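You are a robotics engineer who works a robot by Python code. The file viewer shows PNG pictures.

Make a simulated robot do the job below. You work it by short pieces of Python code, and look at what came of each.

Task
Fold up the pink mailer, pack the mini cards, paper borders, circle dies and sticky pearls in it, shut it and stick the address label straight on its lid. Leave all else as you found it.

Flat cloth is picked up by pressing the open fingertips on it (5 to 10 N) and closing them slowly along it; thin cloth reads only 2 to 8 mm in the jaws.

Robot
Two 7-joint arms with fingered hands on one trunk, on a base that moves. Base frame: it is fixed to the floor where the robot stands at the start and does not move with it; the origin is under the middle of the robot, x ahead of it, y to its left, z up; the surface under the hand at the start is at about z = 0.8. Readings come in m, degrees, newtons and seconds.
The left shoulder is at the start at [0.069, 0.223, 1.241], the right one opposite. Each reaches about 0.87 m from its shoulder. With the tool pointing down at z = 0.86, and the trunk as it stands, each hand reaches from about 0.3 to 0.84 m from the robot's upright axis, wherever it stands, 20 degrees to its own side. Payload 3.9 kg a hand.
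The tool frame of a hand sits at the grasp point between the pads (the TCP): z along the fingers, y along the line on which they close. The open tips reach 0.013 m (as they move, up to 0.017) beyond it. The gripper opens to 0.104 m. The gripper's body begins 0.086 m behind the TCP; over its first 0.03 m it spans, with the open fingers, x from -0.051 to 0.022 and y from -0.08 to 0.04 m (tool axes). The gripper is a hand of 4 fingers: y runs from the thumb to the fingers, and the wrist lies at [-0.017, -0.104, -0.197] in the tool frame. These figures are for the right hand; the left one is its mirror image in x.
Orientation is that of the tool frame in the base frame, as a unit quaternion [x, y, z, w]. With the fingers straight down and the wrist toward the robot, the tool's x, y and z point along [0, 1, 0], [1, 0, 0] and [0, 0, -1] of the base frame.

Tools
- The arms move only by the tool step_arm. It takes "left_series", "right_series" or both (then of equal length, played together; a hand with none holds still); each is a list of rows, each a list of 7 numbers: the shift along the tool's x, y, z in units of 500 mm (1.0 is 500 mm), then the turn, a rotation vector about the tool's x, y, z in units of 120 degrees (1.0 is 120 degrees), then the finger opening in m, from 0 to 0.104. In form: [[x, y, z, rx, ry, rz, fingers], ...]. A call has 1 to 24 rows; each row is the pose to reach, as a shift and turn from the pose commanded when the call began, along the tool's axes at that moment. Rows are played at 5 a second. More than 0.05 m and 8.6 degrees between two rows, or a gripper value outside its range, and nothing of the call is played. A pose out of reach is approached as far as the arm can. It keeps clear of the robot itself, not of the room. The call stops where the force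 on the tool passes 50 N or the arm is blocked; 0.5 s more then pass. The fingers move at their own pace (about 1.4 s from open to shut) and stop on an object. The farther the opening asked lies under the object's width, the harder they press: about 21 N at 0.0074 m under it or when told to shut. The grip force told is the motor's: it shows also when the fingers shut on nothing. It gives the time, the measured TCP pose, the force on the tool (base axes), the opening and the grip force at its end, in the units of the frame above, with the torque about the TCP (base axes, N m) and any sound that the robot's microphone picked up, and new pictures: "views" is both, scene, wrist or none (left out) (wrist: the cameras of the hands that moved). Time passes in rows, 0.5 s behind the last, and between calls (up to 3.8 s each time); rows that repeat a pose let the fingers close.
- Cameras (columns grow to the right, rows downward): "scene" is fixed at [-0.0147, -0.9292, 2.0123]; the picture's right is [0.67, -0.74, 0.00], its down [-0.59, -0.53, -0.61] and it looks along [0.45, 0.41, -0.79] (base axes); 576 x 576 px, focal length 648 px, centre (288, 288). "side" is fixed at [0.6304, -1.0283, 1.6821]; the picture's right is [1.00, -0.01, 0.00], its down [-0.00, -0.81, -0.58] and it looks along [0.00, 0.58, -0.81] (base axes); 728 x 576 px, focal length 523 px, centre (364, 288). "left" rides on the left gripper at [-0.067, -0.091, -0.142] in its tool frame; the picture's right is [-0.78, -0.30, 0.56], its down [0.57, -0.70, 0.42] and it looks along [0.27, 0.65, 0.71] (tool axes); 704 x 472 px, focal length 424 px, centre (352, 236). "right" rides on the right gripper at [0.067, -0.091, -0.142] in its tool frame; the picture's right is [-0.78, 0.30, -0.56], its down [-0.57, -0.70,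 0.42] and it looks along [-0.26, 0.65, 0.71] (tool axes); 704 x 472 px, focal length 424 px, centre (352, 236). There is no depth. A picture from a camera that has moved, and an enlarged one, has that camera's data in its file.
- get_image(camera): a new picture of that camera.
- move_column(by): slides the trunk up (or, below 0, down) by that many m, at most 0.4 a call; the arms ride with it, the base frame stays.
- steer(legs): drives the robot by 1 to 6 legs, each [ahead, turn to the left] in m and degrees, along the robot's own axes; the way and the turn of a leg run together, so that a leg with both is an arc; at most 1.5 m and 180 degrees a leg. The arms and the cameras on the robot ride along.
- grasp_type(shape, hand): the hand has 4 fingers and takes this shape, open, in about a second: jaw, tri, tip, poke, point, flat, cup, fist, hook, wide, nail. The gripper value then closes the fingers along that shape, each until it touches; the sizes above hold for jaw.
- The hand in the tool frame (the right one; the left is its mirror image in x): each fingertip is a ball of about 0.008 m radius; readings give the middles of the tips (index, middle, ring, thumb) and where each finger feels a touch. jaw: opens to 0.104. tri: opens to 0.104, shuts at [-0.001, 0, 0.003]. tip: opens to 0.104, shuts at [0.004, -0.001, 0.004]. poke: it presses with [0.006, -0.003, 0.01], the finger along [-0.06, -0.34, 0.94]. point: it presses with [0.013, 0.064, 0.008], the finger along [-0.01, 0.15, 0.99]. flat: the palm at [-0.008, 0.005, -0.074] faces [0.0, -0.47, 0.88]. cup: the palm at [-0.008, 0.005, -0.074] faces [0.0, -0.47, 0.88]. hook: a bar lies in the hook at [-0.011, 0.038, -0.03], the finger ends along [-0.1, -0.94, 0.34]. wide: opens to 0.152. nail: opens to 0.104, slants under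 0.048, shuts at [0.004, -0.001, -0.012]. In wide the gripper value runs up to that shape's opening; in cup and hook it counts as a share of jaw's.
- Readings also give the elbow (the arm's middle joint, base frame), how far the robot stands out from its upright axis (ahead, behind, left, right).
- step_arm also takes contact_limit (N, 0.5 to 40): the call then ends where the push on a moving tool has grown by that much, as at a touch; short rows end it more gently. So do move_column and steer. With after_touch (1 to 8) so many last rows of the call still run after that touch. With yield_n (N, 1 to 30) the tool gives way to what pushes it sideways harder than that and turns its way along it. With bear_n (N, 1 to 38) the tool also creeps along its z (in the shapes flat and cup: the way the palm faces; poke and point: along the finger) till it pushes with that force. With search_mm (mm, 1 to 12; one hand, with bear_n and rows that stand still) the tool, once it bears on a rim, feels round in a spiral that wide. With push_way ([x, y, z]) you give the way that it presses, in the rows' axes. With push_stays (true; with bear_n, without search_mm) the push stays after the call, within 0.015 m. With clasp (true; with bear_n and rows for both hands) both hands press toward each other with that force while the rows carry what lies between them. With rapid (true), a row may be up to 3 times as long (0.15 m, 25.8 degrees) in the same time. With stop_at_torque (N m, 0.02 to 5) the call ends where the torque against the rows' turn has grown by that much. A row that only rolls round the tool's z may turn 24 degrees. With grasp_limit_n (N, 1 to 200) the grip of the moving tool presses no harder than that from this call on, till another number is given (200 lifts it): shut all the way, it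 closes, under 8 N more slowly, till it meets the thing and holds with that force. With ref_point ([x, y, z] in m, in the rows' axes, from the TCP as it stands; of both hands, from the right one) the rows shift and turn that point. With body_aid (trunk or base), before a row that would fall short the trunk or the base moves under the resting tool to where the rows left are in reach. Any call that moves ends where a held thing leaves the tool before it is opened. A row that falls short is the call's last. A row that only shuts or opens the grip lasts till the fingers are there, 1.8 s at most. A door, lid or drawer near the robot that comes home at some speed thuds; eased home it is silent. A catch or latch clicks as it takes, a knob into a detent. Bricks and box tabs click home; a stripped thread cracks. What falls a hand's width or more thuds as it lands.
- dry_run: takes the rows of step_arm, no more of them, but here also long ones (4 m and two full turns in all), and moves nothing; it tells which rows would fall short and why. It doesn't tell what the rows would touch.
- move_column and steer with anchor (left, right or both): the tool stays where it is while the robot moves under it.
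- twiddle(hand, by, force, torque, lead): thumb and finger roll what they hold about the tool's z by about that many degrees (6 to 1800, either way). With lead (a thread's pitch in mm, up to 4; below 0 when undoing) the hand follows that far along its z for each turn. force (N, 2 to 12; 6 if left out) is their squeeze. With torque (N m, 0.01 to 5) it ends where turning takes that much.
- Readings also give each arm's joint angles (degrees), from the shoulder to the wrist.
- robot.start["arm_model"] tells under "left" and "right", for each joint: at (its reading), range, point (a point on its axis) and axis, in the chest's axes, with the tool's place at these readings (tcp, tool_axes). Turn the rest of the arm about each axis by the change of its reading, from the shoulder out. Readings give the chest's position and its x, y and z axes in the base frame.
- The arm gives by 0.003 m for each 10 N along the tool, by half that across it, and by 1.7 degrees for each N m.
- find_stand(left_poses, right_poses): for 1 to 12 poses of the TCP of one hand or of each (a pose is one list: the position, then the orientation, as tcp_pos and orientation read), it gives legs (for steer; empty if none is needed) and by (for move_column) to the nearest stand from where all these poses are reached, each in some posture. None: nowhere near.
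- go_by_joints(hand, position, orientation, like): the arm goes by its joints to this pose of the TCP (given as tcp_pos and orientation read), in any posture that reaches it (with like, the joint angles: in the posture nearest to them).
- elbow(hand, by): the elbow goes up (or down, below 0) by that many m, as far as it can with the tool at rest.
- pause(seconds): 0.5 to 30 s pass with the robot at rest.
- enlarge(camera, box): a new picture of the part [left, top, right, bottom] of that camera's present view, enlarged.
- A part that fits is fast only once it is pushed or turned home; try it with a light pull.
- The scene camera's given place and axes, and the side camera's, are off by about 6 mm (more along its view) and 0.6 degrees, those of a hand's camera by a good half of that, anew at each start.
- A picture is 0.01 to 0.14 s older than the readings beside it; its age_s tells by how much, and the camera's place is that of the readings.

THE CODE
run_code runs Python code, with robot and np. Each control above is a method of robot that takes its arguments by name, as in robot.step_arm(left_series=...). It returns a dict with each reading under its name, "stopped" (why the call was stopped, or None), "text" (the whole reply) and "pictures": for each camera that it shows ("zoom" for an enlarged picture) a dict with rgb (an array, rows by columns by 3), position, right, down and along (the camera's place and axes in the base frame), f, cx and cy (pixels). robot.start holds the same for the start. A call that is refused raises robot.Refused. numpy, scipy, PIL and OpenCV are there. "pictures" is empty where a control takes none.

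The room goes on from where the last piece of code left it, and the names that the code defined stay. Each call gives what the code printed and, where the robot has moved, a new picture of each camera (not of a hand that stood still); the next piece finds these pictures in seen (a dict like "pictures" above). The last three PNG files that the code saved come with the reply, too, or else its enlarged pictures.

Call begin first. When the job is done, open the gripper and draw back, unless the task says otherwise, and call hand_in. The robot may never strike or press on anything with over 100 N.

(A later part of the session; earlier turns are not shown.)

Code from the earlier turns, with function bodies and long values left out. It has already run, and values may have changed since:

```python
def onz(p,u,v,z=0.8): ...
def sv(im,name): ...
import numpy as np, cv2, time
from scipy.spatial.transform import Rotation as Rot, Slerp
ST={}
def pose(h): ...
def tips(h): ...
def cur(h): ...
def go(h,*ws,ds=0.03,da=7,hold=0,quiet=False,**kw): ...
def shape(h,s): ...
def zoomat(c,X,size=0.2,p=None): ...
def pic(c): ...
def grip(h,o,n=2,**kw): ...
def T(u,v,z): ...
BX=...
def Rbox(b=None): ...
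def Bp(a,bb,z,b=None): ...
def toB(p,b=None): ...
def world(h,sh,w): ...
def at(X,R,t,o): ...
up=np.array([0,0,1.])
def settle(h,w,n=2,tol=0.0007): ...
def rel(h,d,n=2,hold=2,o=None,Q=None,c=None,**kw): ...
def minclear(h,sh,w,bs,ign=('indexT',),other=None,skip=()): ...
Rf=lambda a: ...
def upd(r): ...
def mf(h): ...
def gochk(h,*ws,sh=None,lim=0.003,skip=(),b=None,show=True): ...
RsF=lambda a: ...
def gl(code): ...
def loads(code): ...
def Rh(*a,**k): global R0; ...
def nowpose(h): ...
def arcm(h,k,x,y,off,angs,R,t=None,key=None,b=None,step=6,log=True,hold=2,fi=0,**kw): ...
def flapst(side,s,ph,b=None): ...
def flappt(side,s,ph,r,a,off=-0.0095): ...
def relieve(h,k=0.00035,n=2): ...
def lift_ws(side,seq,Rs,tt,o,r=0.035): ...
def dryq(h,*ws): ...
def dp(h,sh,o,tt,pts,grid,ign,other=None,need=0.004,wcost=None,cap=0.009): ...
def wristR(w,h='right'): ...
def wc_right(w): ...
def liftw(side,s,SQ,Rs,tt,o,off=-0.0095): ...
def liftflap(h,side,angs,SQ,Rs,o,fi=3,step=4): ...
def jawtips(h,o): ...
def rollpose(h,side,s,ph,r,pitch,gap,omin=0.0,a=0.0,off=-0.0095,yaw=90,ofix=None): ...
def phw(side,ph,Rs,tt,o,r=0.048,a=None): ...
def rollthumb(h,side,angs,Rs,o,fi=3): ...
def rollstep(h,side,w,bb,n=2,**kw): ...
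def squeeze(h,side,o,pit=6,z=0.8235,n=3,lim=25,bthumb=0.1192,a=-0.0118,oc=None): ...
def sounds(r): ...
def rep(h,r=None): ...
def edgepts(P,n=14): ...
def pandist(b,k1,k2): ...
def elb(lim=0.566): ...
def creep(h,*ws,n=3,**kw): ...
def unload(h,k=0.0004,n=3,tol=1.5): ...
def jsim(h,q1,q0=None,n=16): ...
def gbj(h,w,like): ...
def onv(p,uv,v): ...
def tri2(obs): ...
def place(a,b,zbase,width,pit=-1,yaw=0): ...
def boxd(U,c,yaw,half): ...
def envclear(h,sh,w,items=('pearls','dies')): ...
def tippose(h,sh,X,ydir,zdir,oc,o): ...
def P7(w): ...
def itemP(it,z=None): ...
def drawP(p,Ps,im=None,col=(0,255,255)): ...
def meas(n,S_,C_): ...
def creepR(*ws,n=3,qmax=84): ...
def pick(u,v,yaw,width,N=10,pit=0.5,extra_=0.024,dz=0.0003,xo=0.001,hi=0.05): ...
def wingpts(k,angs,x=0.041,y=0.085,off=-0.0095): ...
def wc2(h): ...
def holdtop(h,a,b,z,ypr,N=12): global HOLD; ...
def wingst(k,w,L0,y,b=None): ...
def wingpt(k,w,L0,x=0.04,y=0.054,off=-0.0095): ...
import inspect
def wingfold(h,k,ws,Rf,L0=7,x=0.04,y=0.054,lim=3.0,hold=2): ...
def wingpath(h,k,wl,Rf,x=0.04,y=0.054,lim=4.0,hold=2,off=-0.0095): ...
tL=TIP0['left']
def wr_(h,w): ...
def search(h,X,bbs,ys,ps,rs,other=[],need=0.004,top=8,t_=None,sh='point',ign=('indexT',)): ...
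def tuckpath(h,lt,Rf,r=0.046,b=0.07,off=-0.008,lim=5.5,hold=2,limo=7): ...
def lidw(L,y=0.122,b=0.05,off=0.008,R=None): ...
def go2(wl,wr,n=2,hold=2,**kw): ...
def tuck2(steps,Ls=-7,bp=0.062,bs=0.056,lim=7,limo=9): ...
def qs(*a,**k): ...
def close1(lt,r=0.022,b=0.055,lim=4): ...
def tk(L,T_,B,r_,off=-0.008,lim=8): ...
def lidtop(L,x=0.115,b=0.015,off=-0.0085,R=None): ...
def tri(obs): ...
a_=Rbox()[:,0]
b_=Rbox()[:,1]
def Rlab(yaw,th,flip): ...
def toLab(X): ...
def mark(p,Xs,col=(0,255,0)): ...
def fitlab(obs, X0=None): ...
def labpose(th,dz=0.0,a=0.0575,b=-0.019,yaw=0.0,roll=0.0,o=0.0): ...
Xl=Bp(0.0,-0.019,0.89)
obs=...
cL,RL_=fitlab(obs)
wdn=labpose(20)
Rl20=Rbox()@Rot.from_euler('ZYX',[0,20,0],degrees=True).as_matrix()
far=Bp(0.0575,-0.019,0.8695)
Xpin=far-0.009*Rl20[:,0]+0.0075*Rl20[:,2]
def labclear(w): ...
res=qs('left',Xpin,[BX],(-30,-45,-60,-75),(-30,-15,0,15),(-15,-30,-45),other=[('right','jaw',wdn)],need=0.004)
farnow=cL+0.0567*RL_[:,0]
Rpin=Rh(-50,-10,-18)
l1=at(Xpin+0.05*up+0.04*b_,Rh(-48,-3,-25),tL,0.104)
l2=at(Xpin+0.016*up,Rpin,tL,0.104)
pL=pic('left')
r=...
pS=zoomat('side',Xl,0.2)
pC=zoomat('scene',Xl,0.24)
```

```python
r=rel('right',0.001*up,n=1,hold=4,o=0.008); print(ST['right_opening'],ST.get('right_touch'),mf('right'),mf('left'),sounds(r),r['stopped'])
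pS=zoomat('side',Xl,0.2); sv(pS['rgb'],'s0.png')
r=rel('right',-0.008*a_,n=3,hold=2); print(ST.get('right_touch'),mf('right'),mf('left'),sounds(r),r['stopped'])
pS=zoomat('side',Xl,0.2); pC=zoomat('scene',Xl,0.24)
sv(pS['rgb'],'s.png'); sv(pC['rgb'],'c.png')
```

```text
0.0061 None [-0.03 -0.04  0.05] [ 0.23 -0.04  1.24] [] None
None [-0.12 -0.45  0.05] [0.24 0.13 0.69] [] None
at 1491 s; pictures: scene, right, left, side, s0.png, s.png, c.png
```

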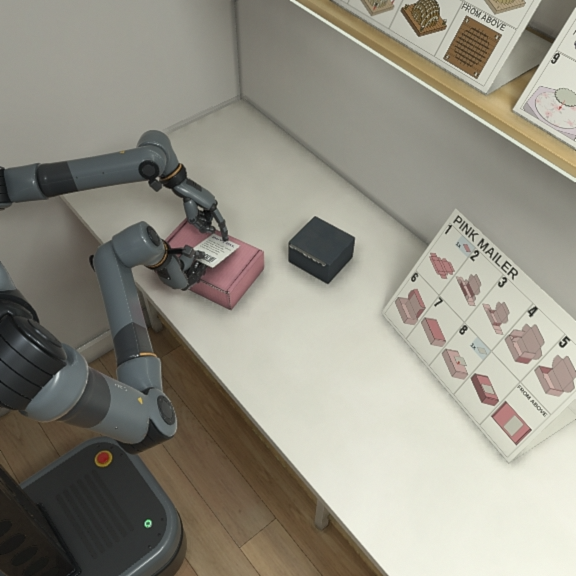

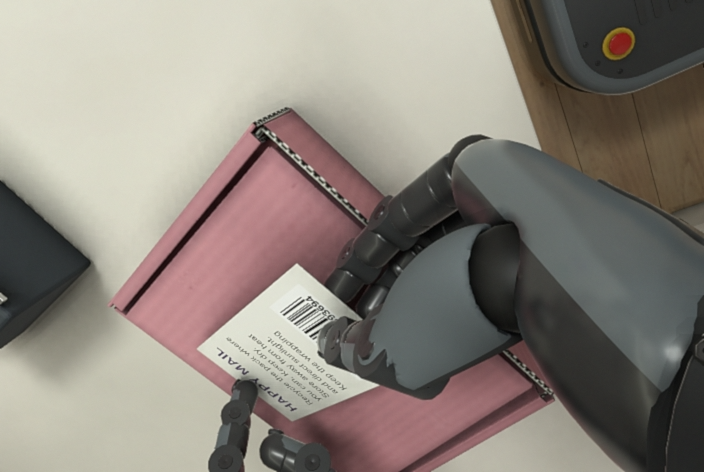

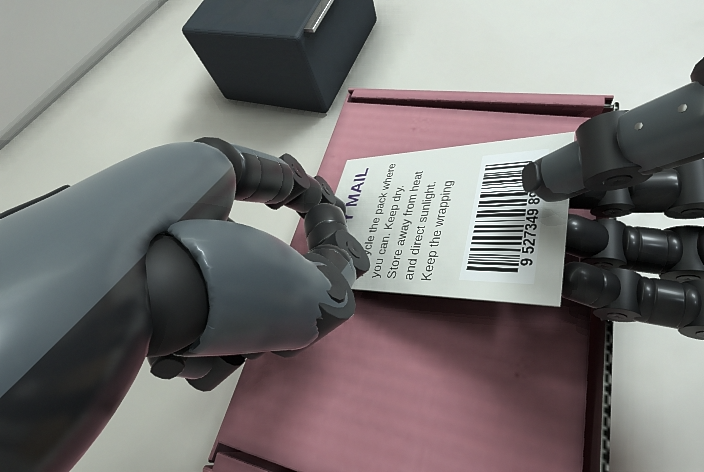

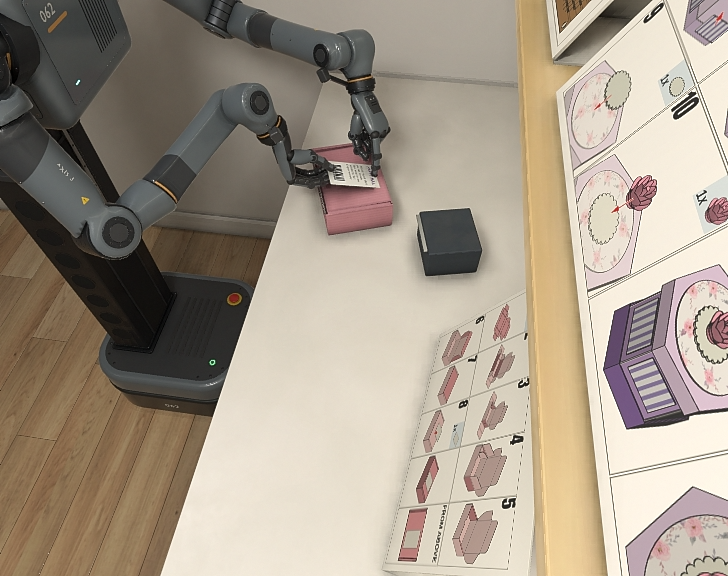

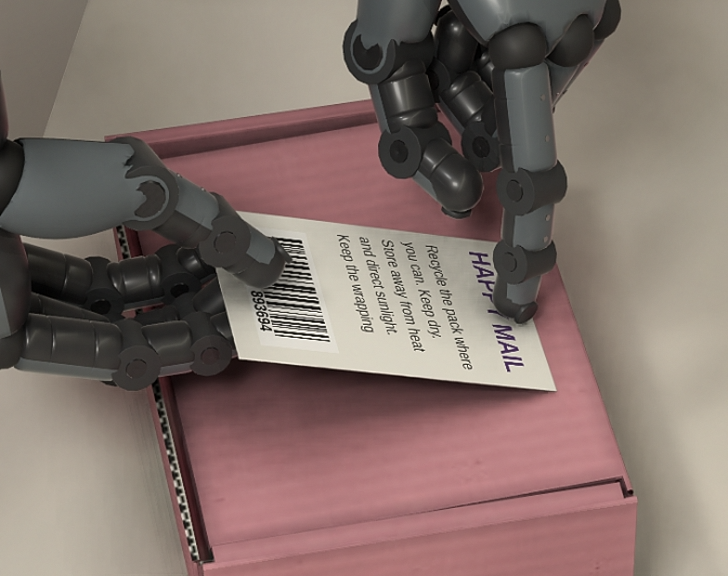

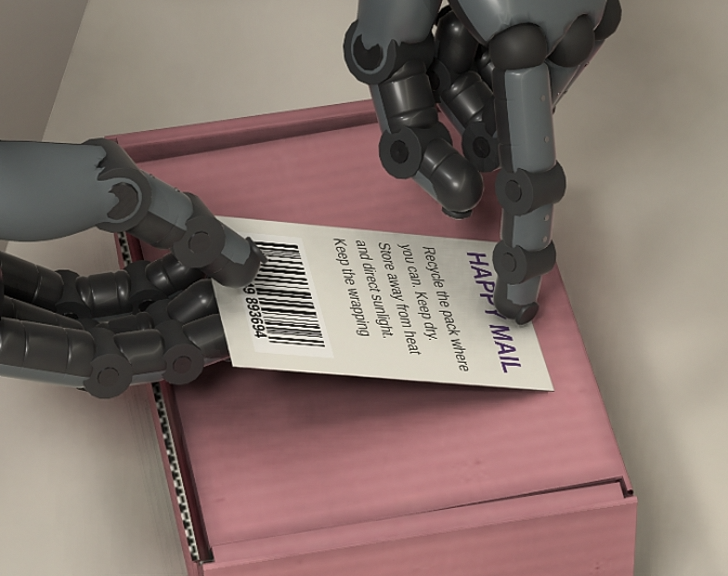

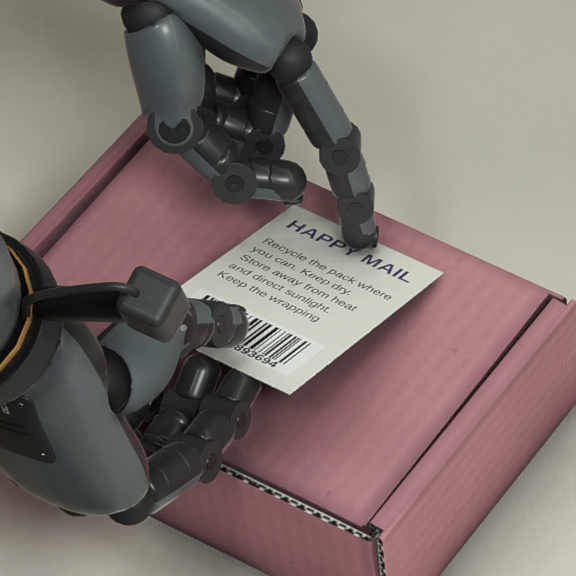

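```python
r=rel('left',-0.0014*up,n=1,hold=3); print(mf('left'))
r=rel('right',-0.007*a_-0.002*up,n=3,hold=2); print(ST.get('right_touch'),mf('right'),mf('left'),sounds(r))
pS=zoomat('side',Xl,0.2); sv(pS['rgb'],'s0.png')
r=rel('right',-0.02*a_-0.002*up,n=6,hold=2); print(ST.get('right_touch'),mf('right'),mf('left'),sounds(r))
pS=zoomat('side',Xl,0.2); pC=zoomat('scene',Xl,0.24)
sv(pS['rgb'],'s.png'); sv(pC['rgb'],'c.png')
```

```text
[ 0.12 -0.05  1.06]
None [-0.11 -0.48 -0.13] [ 0.34 -0.57  0.91] []
None [ 0.37  0.19 -0.16] [-0.03  0.04 -0.39] []
at 1495 s; pictures: scene, right, side, s0.png, s.png, c.png
```

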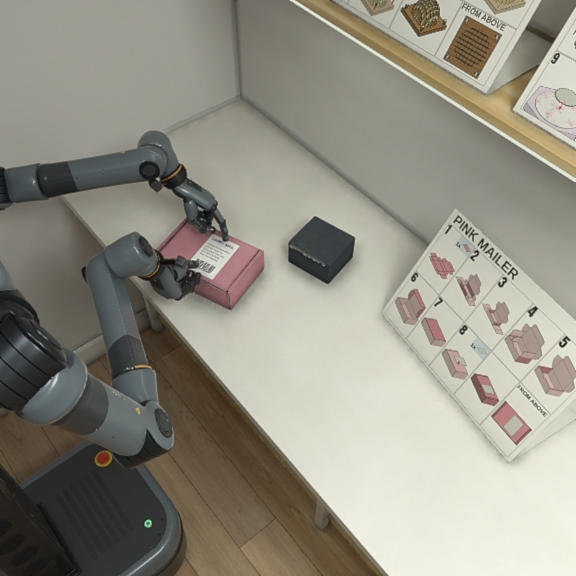

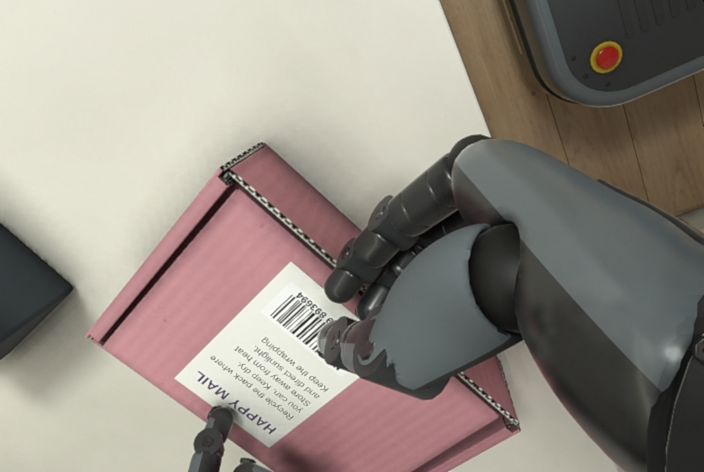

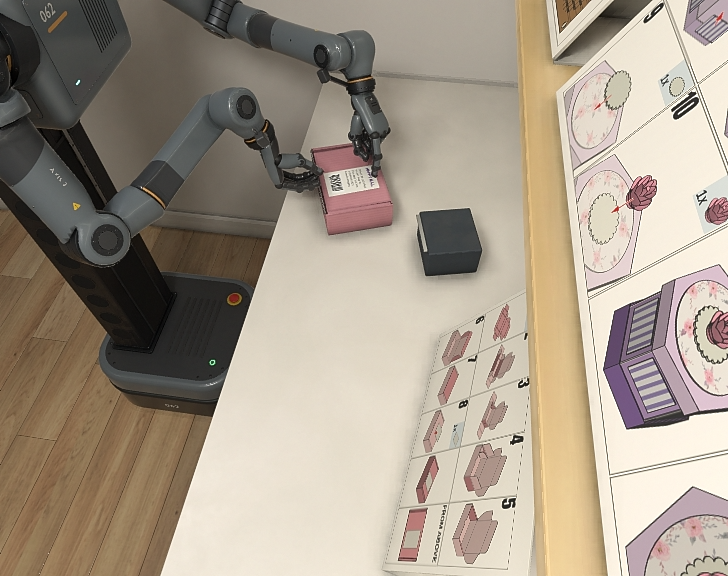

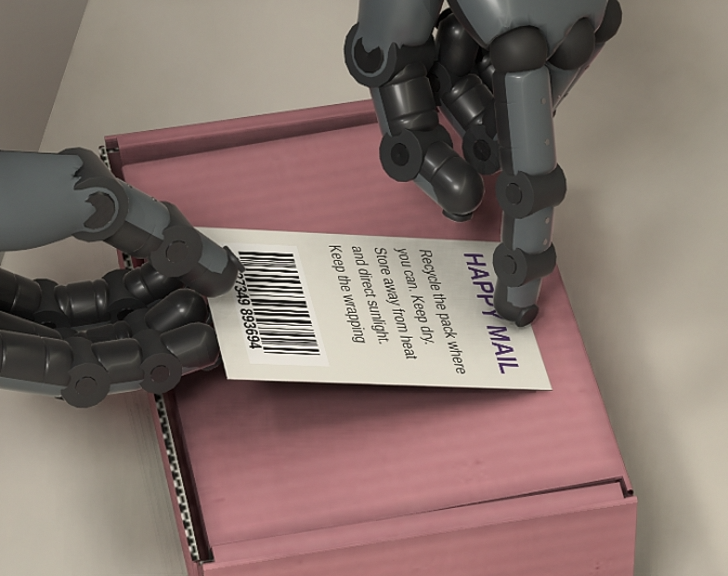

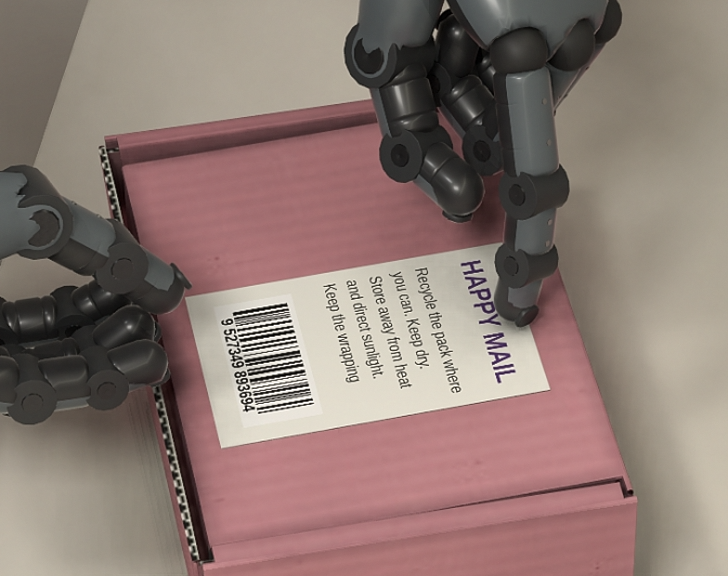

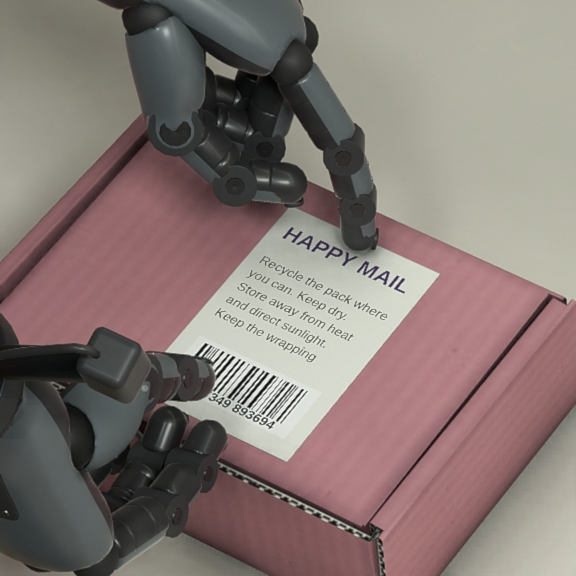

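```python
rel('left',0.03*up,n=4,hold=0); rel('left',0.03*up+0.04*b_,n=3,hold=1)
rel('right',-0.02*a_+0.03*up,n=3,hold=1)
Xl=Bp(0.0,-0.01,0.866)
pS=zoomat('side',Xl,0.21); pC=zoomat('scene',Xl,0.27); pL=pic('left'); pR=pic('right')
sv(pS['rgb'],'s.png'); sv(pC['rgb'],'c.png')
```

```text
at 1498 s; pictures: scene, right, left, side, s.png, c.png
```

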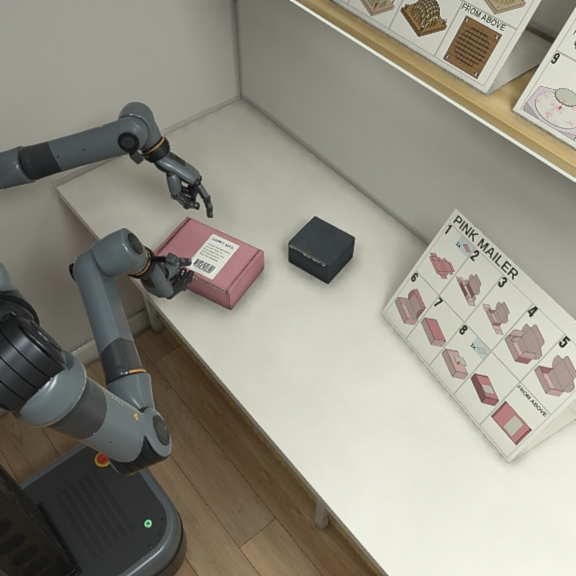

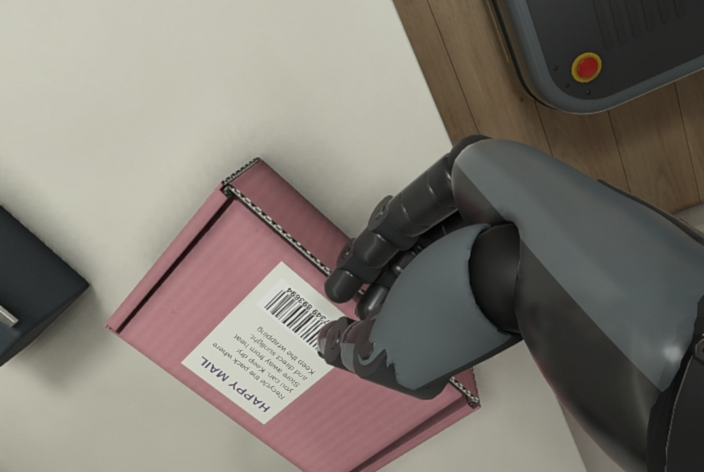

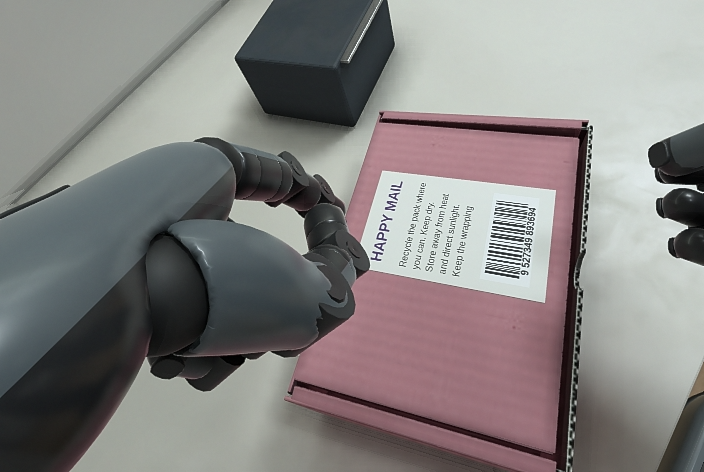

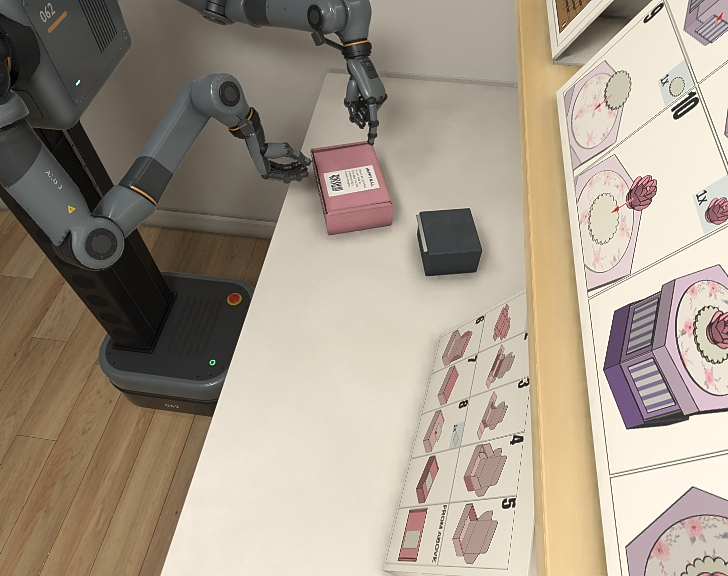

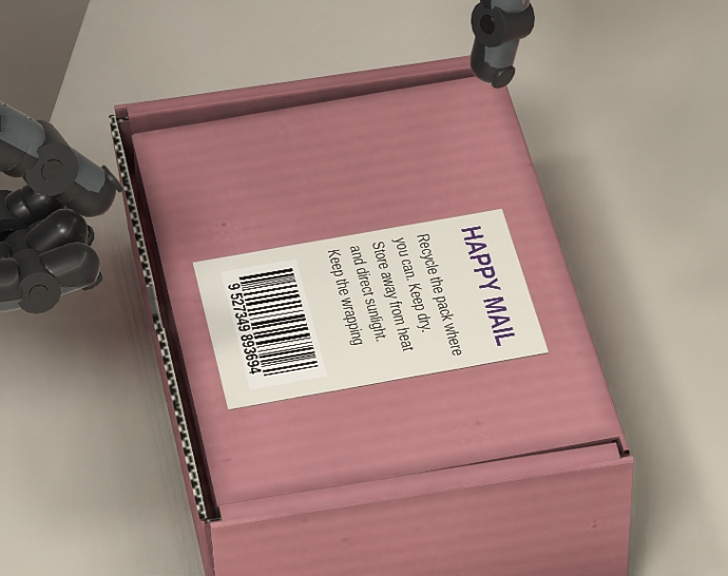

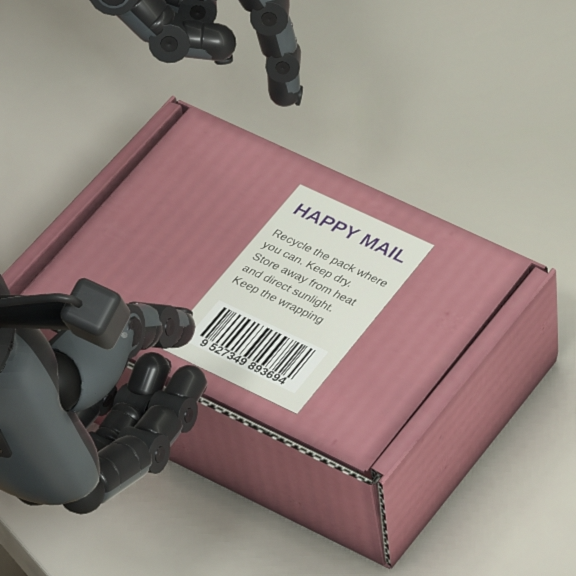

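```python
obs=[(pS,'NL',(193,262)),(pS,'NR',(228,409)),(pS,'FL',(502,209)),(pS,'FR',(548,352)),(pC,'FL',(299,185)),(pC,'FR',(434,246)),(pC,'NR',(297,413)),
     (pL,'FR',(382,170)),(pL,'NR',(556,190)),(pL,'NL',(545,302)),(pR,'NR',(281,262)),(pR,'FR',(182,363)),(pR,'FL',(265,424))]
cL,RL_=fitlab(obs)
# box edges from the same pictures, on the wall-top plane
def onplane(p,uv,z):
    o=np.array(p['position']); d=np.array(p['along'])+(uv[0]-p['cx'])/p['f']*np.array(p['right'])+(uv[1]-p['cy'])/p['f']*np.array(p['down']); return toB(o+d*(z-o[2])/d[2])
for nm,p,q1,q2 in [('S right wall',pS,(211,523),(633,457)),('S left wall',pS,(115,105),(470,56)),('C back',pC,(174,97),(555,270)),('L right wall',pL,(587,121),(380,111)),('R right wall',pR,(221,186),(106,326))]:
    A,B_=onplane(p,q1,0.868),onplane(p,q2,0.868); d=B_-A
    ang=np.degrees(np.arctan2(d[1],d[0])); print(nm,A,B_,round((ang+45)%90-45,2))
```

```text
centre [-0.0015 -0.0166  0.8665] yaw(long) 0.17 yaw(far edge) 0.16  pitch down -1.6  left up -0.4 res [-0.   0.1  0.2 -0.  -0.1  0.2  0.3  0.3  1.   0.3  0.8  0.2  0.8  0.3  0.8  0.   0.2 -0.6  0.1  0.4  0.9  0.6  0.4  0.7  0.9  1.1]
   NL [-0.0583  0.0214  0.8646]
   NR [-0.0581 -0.0548  0.8651]
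   FL [0.0551 0.0217 0.8678]
   FR [ 0.0553 -0.0545  0.8683]
S right wall [-0.073  -0.1097  0.868 ] [ 0.0722 -0.1094  0.868 ] 0.08
S left wall [-0.0735  0.1079  0.868 ] [0.0615 0.1075 0.868 ] -0.2
C back [0.0713 0.1077 0.868 ] [ 0.0717 -0.11    0.868 ] 0.12
L right wall [-0.0721 -0.1093  0.868 ] [ 0.0721 -0.1094  0.868 ] -0.06
R right wall [-0.0721 -0.1108  0.868 ] [ 0.0702 -0.1106  0.868 ] 0.06
at 1498 s; pictures: none, as the robot has not moved
```

```python
p_,R_=pose('right')
r1=(p_+0.04*up-0.05*b_,R_,0.03); r2=(T(0.60,-0.32,1.0),Rlab(15,10,True),0.03)
print(dryq('right',r1,r2)); gochk('right',r1,r2,lim=0.01); creepR(r1,r2,n=2)
def lidz(a): return 0.8665+(a+0.0015)*0.028
Rpr=Rh(-45,-8,-10)
def presspt(a,b,N=8,dwell=1.5):
    X=Bp(a,b,lidz(a)+0.0075)
    w=at(X+0.010*up,Rpr,tL,0.104)
    gochk('left',w,lim=0.003,show=False); go('left',w,quiet=True,hold=1,ds=0.02); elb()
    r=rel('left',-0.0095*up,n=3,hold=2); snd=list(sounds(r)); F=mf('left'); log=[F[2]]
    for i in range(12):
        if F[2]>N-0.8: break
        st=min(0.002,max(0.0008,(N-F[2])*0.0004))
        r=rel('left',-st*up+0.00015*(F[0]*a_+F[1]*b_),n=1,hold=2); F=mf('left'); log.append(F[2]); snd+=list(sounds(r))
    r=upd(robot.pause(seconds=dwell)); snd+=list(sounds(r))
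    print((a,b),'Fz',np.round(log,1),'F',mf('left'),'tip',toB(tips('left')[0]),snd)
    rel('left',0.018*up,n=4,hold=0)
print(minclear('left','point',at(Bp(-0.048,-0.044,lidz(-0.048)+0.004),Rpr,tL,0.104),[BX],('indexT',),[]),dryq('left',at(Bp(-0.048,0.011,0.885),Rpr,tL,0.104),at(Bp(0.045,-0.044,0.875),Rpr,tL,0.104)))
presspt(-0.0015,-0.0166)
pS=zoomat('side',Xl,0.21); pts_=[cL+RL_@np.array([i*0.0567,j*0.0381,0]) for i in (-1,1) for j in (-1,1)]
sv(mark(pS,pts_),'s.png')
```

```text
(True, 'dry right every row is in reach')
path clearance right 58.2 ('F', 'middleT')
[  16.   20.  -58.  120.    1.  -93. -138.]
[  16.   23.  -54.  125.    4.  -95. -141.]
[   8.   33.  -42.  131.    7.  -83. -144.]
[  -1.   40.  -28.  131.   14.  -69. -148.]
(0.0074004562844125175, 'L', 'index3') (True, 'dry left every row is in reach')
   elbow [0.218 0.248 1.051] 0.461 [ 14.  38. -34. 114.  38. -69.  22.]
(-0.0015, -0.0166) Fz [2.5 4.9 6.2 6.3 9.1] F [-1.6   1.12  8.76] tip [-0.0033 -0.0142  0.8724] []
at 1511 s; pictures: scene, right, left, side, s.png
```

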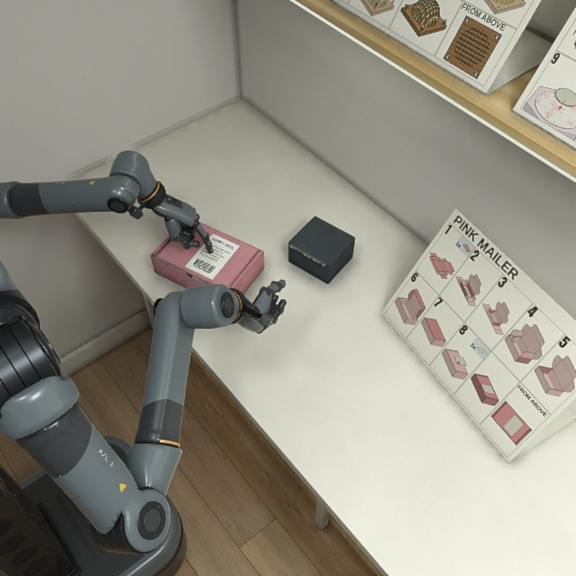

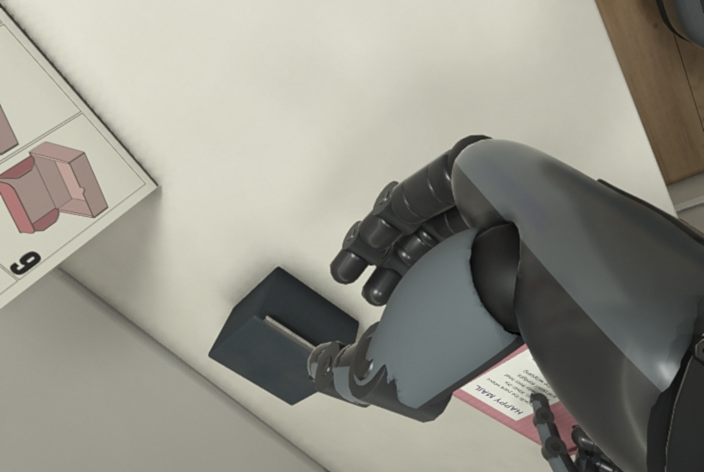

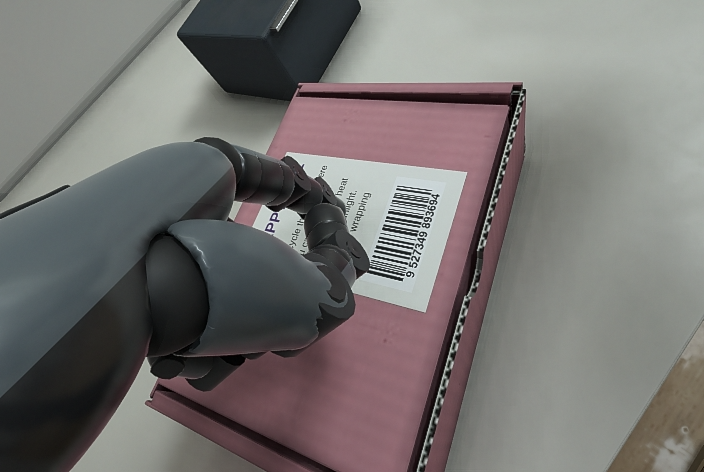

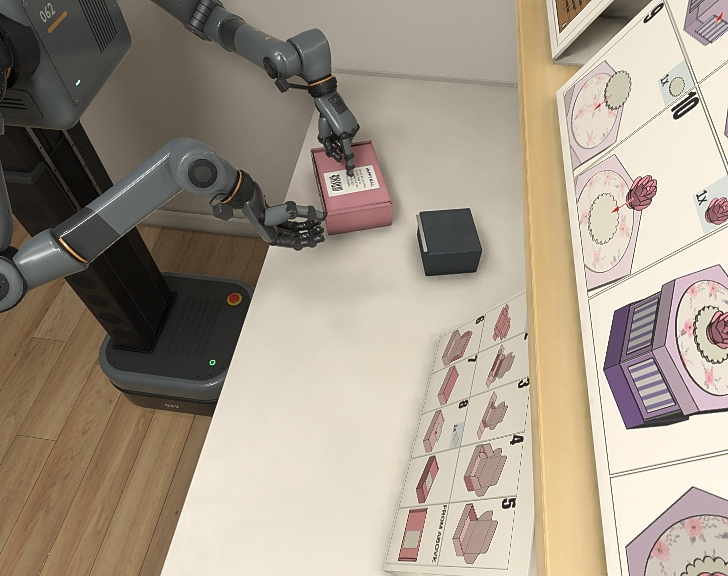

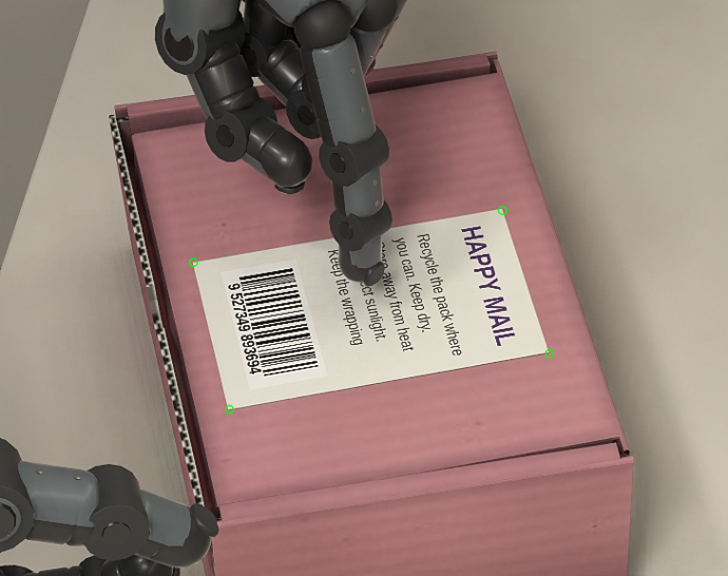

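```python
Rpr=Rh(-45,-10,-14)
A_=[0.045,0.015,-0.018,-0.048]; B_=[0.011,-0.0166,-0.044]
for i,a in enumerate(A_):
    for b in (B_ if i%2==0 else B_[::-1]):
        presspt(a,b,N=7,dwell=1.0)
pS=zoomat('side',Xl,0.21); sv(mark(pS,pts_),'s.png')
```

```text
elbow [0.239 0.256 1.07 ] 0.472 [ 18.  40. -28. 105.  52. -70.  14.]
(0.045, 0.011) Fz [0.4 3.  5.  6.4] F [-1.35  1.72  6.56] tip [0.0431 0.0138 0.874 ] []
   elbow [0.26  0.238 1.065] 0.455 [ 22.  37. -31. 102.  50. -71.  17.]
(0.045, -0.0166) Fz [1.1 4.1 5.6 5.3 5.3 7.9] F [-1.06  0.84  7.76] tip [ 0.0437 -0.0138  0.8762] []
   elbow [0.27  0.223 1.064] 0.438 [ 24.  34. -33. 100.  47. -70.  19.]
(0.045, -0.044) Fz [-0.1  1.3  4.4  6.1  5.8  6.8] F [-0.85  1.73  7.39] tip [ 0.0447 -0.0451  0.8748] []
   elbow [0.249 0.229 1.055] 0.443 [ 20.  34. -34. 106.  44. -70.  22.]
(0.015, -0.044) Fz [0.7 3.8 3.8 5.6 7. ] F [-0.84  1.56  6.98] tip [ 0.0131 -0.0419  0.8741] []
   elbow [0.239 0.245 1.057] 0.461 [ 17.  38. -31. 109.  46. -70.  20.]
(0.015, -0.0166) Fz [-0.5  0.1  3.7  5.6  7.9] F [-1.45  1.41  8.55] tip [ 0.0134 -0.0126  0.8729] []
   elbow [0.22  0.261 1.065] 0.475 [ 14.  41. -29. 111.  49. -70.  17.]
(0.015, 0.011) Fz [1.5 3.3 5.2 5.6 7.6] F [-1.77  0.69  7.71] tip [0.0141 0.0125 0.8732] []
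   elbow [0.202 0.263 1.062] 0.479 [ 10.  41. -29. 117.  46. -71.  21.]
(-0.018, 0.011) Fz [-0.7  2.1  5.5  5.3  7.2] F [-1.11  1.37  7.75] tip [-0.0182  0.0132  0.873 ] []
   elbow [0.217 0.247 1.053] 0.462 [ 14.  38. -33. 114.  43. -70.  23.]
(-0.018, -0.0166) Fz [0.2 3.2 5.2 6.  7.8] F [0.2  2.1  7.26] tip [-0.0153 -0.0155  0.8732] []
   elbow [0.232 0.23  1.049] 0.444 [ 17.  35. -35. 112.  41. -71.  25.]
(-0.018, -0.044) Fz [0.8 3.4 3.4 6.1 6.1 7.8] F [-0.34  0.81  8.5 ] tip [-0.0169 -0.0429  0.8725] []
   elbow [0.214 0.236 1.043] 0.448 [ 13.  35. -37. 117.  37. -72.  28.]
(-0.048, -0.044) Fz [-0.   1.8  5.   5.7  6.8] F [-0.64  0.62  7.12] tip [-0.0482 -0.0428  0.8714] []
   elbow [0.199 0.255 1.049] 0.466 [ 10.  39. -34. 120.  40. -71.  26.]
(-0.048, -0.0166) Fz [-0.3  0.3  2.7  5.4  7. ] F [-0.42  2.4   7.18] tip [-0.0483 -0.0188  0.8724] []
   elbow [0.177 0.27  1.056] 0.482 [  6.  42. -31. 122.  42. -70.  23.]
(-0.048, 0.011) Fz [0.3 1.9 4.7 5.5 7.1] F [-1.86  1.84  7.23] tip [-0.0506  0.0143  0.8728] []
at 1601 s; pictures: scene, left, side, s.png
```

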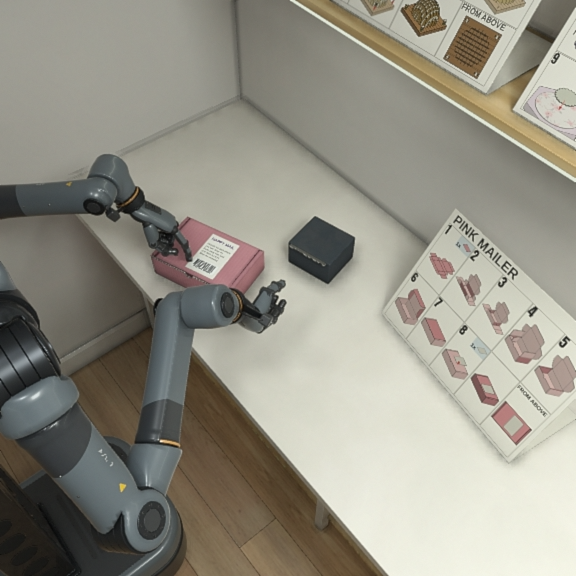

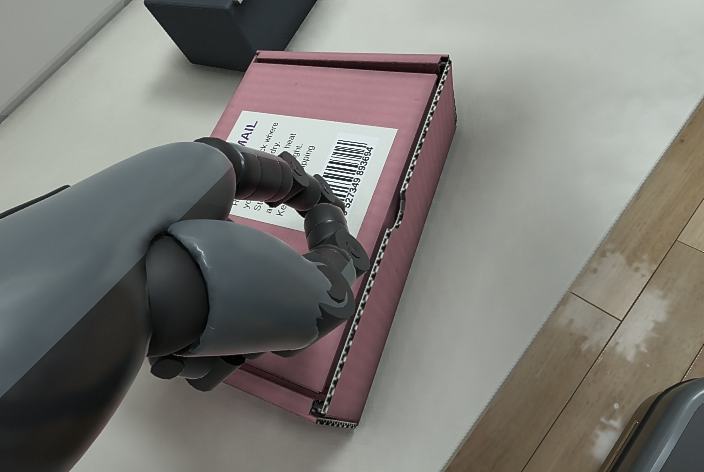

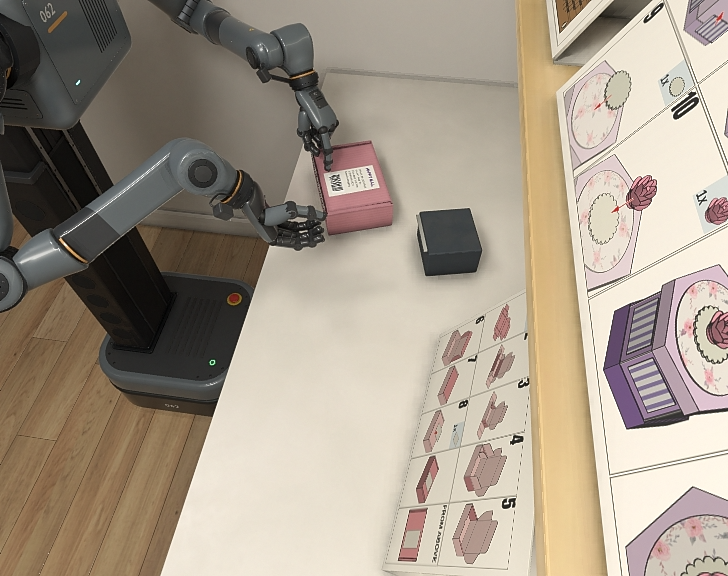

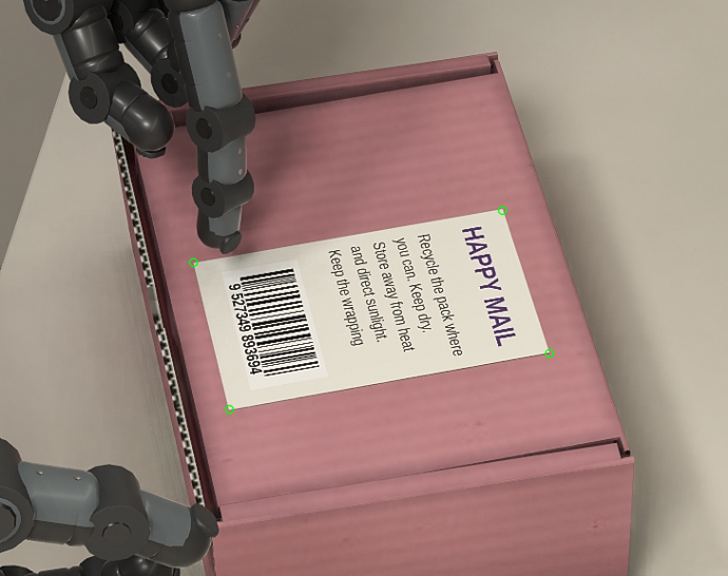

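```python
X=Bp(-0.0015,-0.014,lidz(-0.0015)+0.0075)
go('left',at(X+0.008*up,Rpr,tL,0.104),quiet=True,hold=1)
rel('left',-0.006*up,n=2,hold=2)
for i in range(10):
    r=rel('left',-0.0006*up,n=1,hold=4); F=mf('left')
    if F[2]>0.8: break
print(F,toB(tips('left')[0]))
for i in range(3):
    r=rel('left',-0.0018*b_,n=1,hold=4); print(mf('left'),toB(tips('left')[0]),ST.get('left_touch'))
rel('left',0.03*up,n=4,hold=1)
pS=zoomat('side',Xl,0.21); sv(mark(pS,pts_),'s.png')
```

```text
[0.33 0.32 2.18] [-0.0046 -0.0145  0.8737]
[0.35 0.55 2.65] [-0.0025 -0.0154  0.8738] [[-0.0086, 0.07, 0.0054], None, None, None]
[0.24 1.24 2.97] [-0.0048 -0.0167  0.875 ] [[-0.0092, 0.0699, 0.0058], None, None, None]
[0.11 1.61 3.38] [-0.0058 -0.0197  0.8743] [[-0.0091, 0.069, 0.0063], None, None, None]
at 1617 s; pictures: scene, left, side, s.png
```

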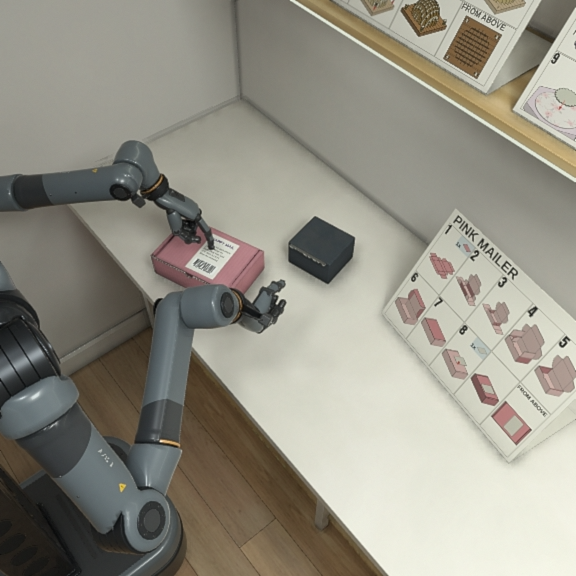

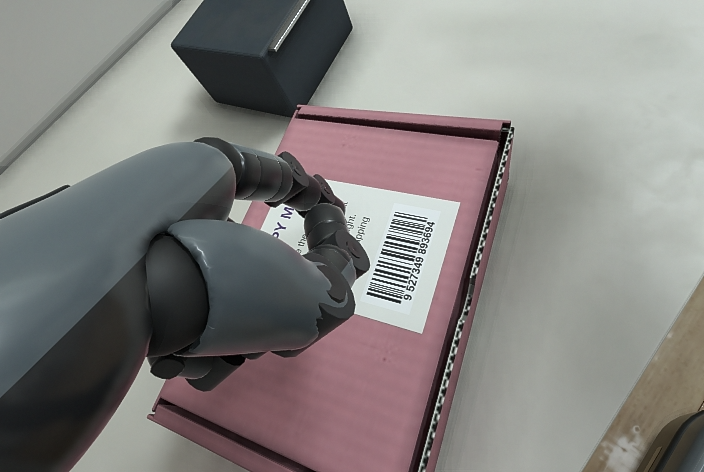

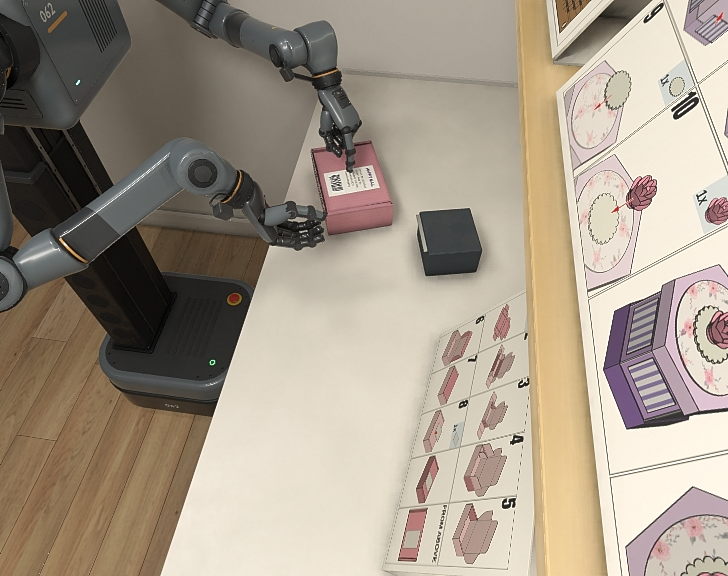

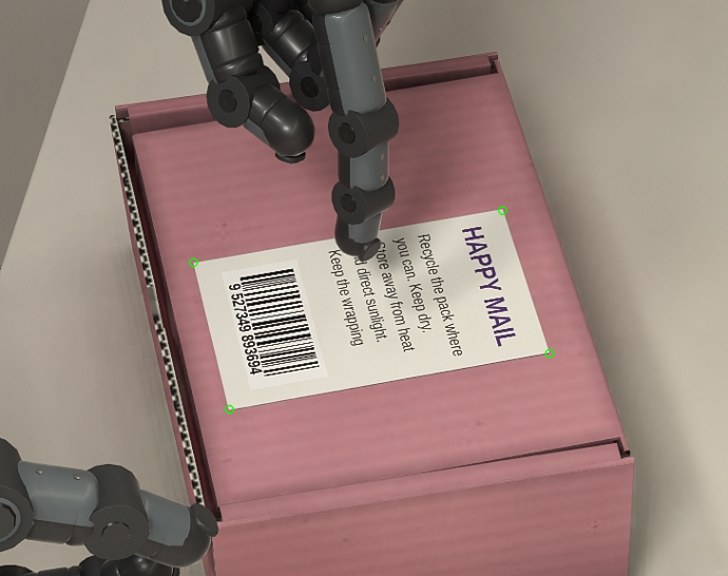

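```python
l1=at(Bp(-0.01,0.06,0.96),Rh(-45,-5,-25),tL,0.104); l2=at(Bp(0.0,0.17,1.0),Rh(-45,0,-35),tL,0.104)
print(dryq('left',l1,l2)); gochk('left',l1,l2,lim=0.01); creep('left',l1,l2,n=2)
print(minclear('left','jaw',cur('left'),[BX],(),[]))
shape('left','jaw')
p_,R_=pose('right'); r1=(T(0.58,-0.38,1.04),R_,0.104)
print(dryq('right',r1)); gochk('right',r1,lim=0.02); creepR(r1,n=2); grip('right',0.104)
r=upd(robot.pause(seconds=25)); print(sounds(r),ST['left_opening'],ST['right_opening'],mf('left'),mf('right')); elb()
pS=zoomat('side',Xl,0.21); sv(mark(pS,pts_),'s.png')
pC=zoomat('scene',Bp(0,0,0.84),0.3); sv(pC['rgb'],'c.png')
st=robot.start['pictures']; print(st.keys())
a0=st['scene']['rgb']; a1=pic('scene')['rgb']; s0=st['side']['rgb']; s1=pic('side')['rgb']
sv(np.vstack([np.hstack([a0,s0]),np.hstack([a1,s1])]),'cmp.png')
```

```text
(True, 'dry left every row is in reach')
path clearance left 33.9 ('L', 'indexT')
   elbow [0.196 0.276 1.067] 0.49 [ 10.  43. -22. 119.  55. -71.  19.]
   elbow [0.162 0.297 1.075] 0.509 [  3.  47. -11. 123.  67. -71.  14.]
   elbow [0.131 0.303 1.078] 0.516 [ -4.  48.   1. 122.  78. -72.   7.]
   elbow [0.106 0.308 1.088] 0.516 [-10.  48.  13. 118.  90. -76.  -0.]
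(0.06133761453495995, 'WALL', 'wrist')
(True, 'dry right every row is in reach')
path clearance right 152.0 ('table', 'middle1')
[  -4.   45.  -22.  136.   20.  -69. -149.]
[  -8.   48.  -14.  140.   27.  -69. -152.]
[] 0.0957 0.0971 [ 0.02 -0.   -0.01] [-0.01 -0.02 -0.01]
   elbow [0.108 0.308 1.086] 0.516 [-10.  48.  12. 118.  90. -76.  -0.]
dict_keys(['scene', 'right', 'left', 'side'])
at 1649 s; pictures: scene, right, left, side, s.png, c.png, cmp.png
```

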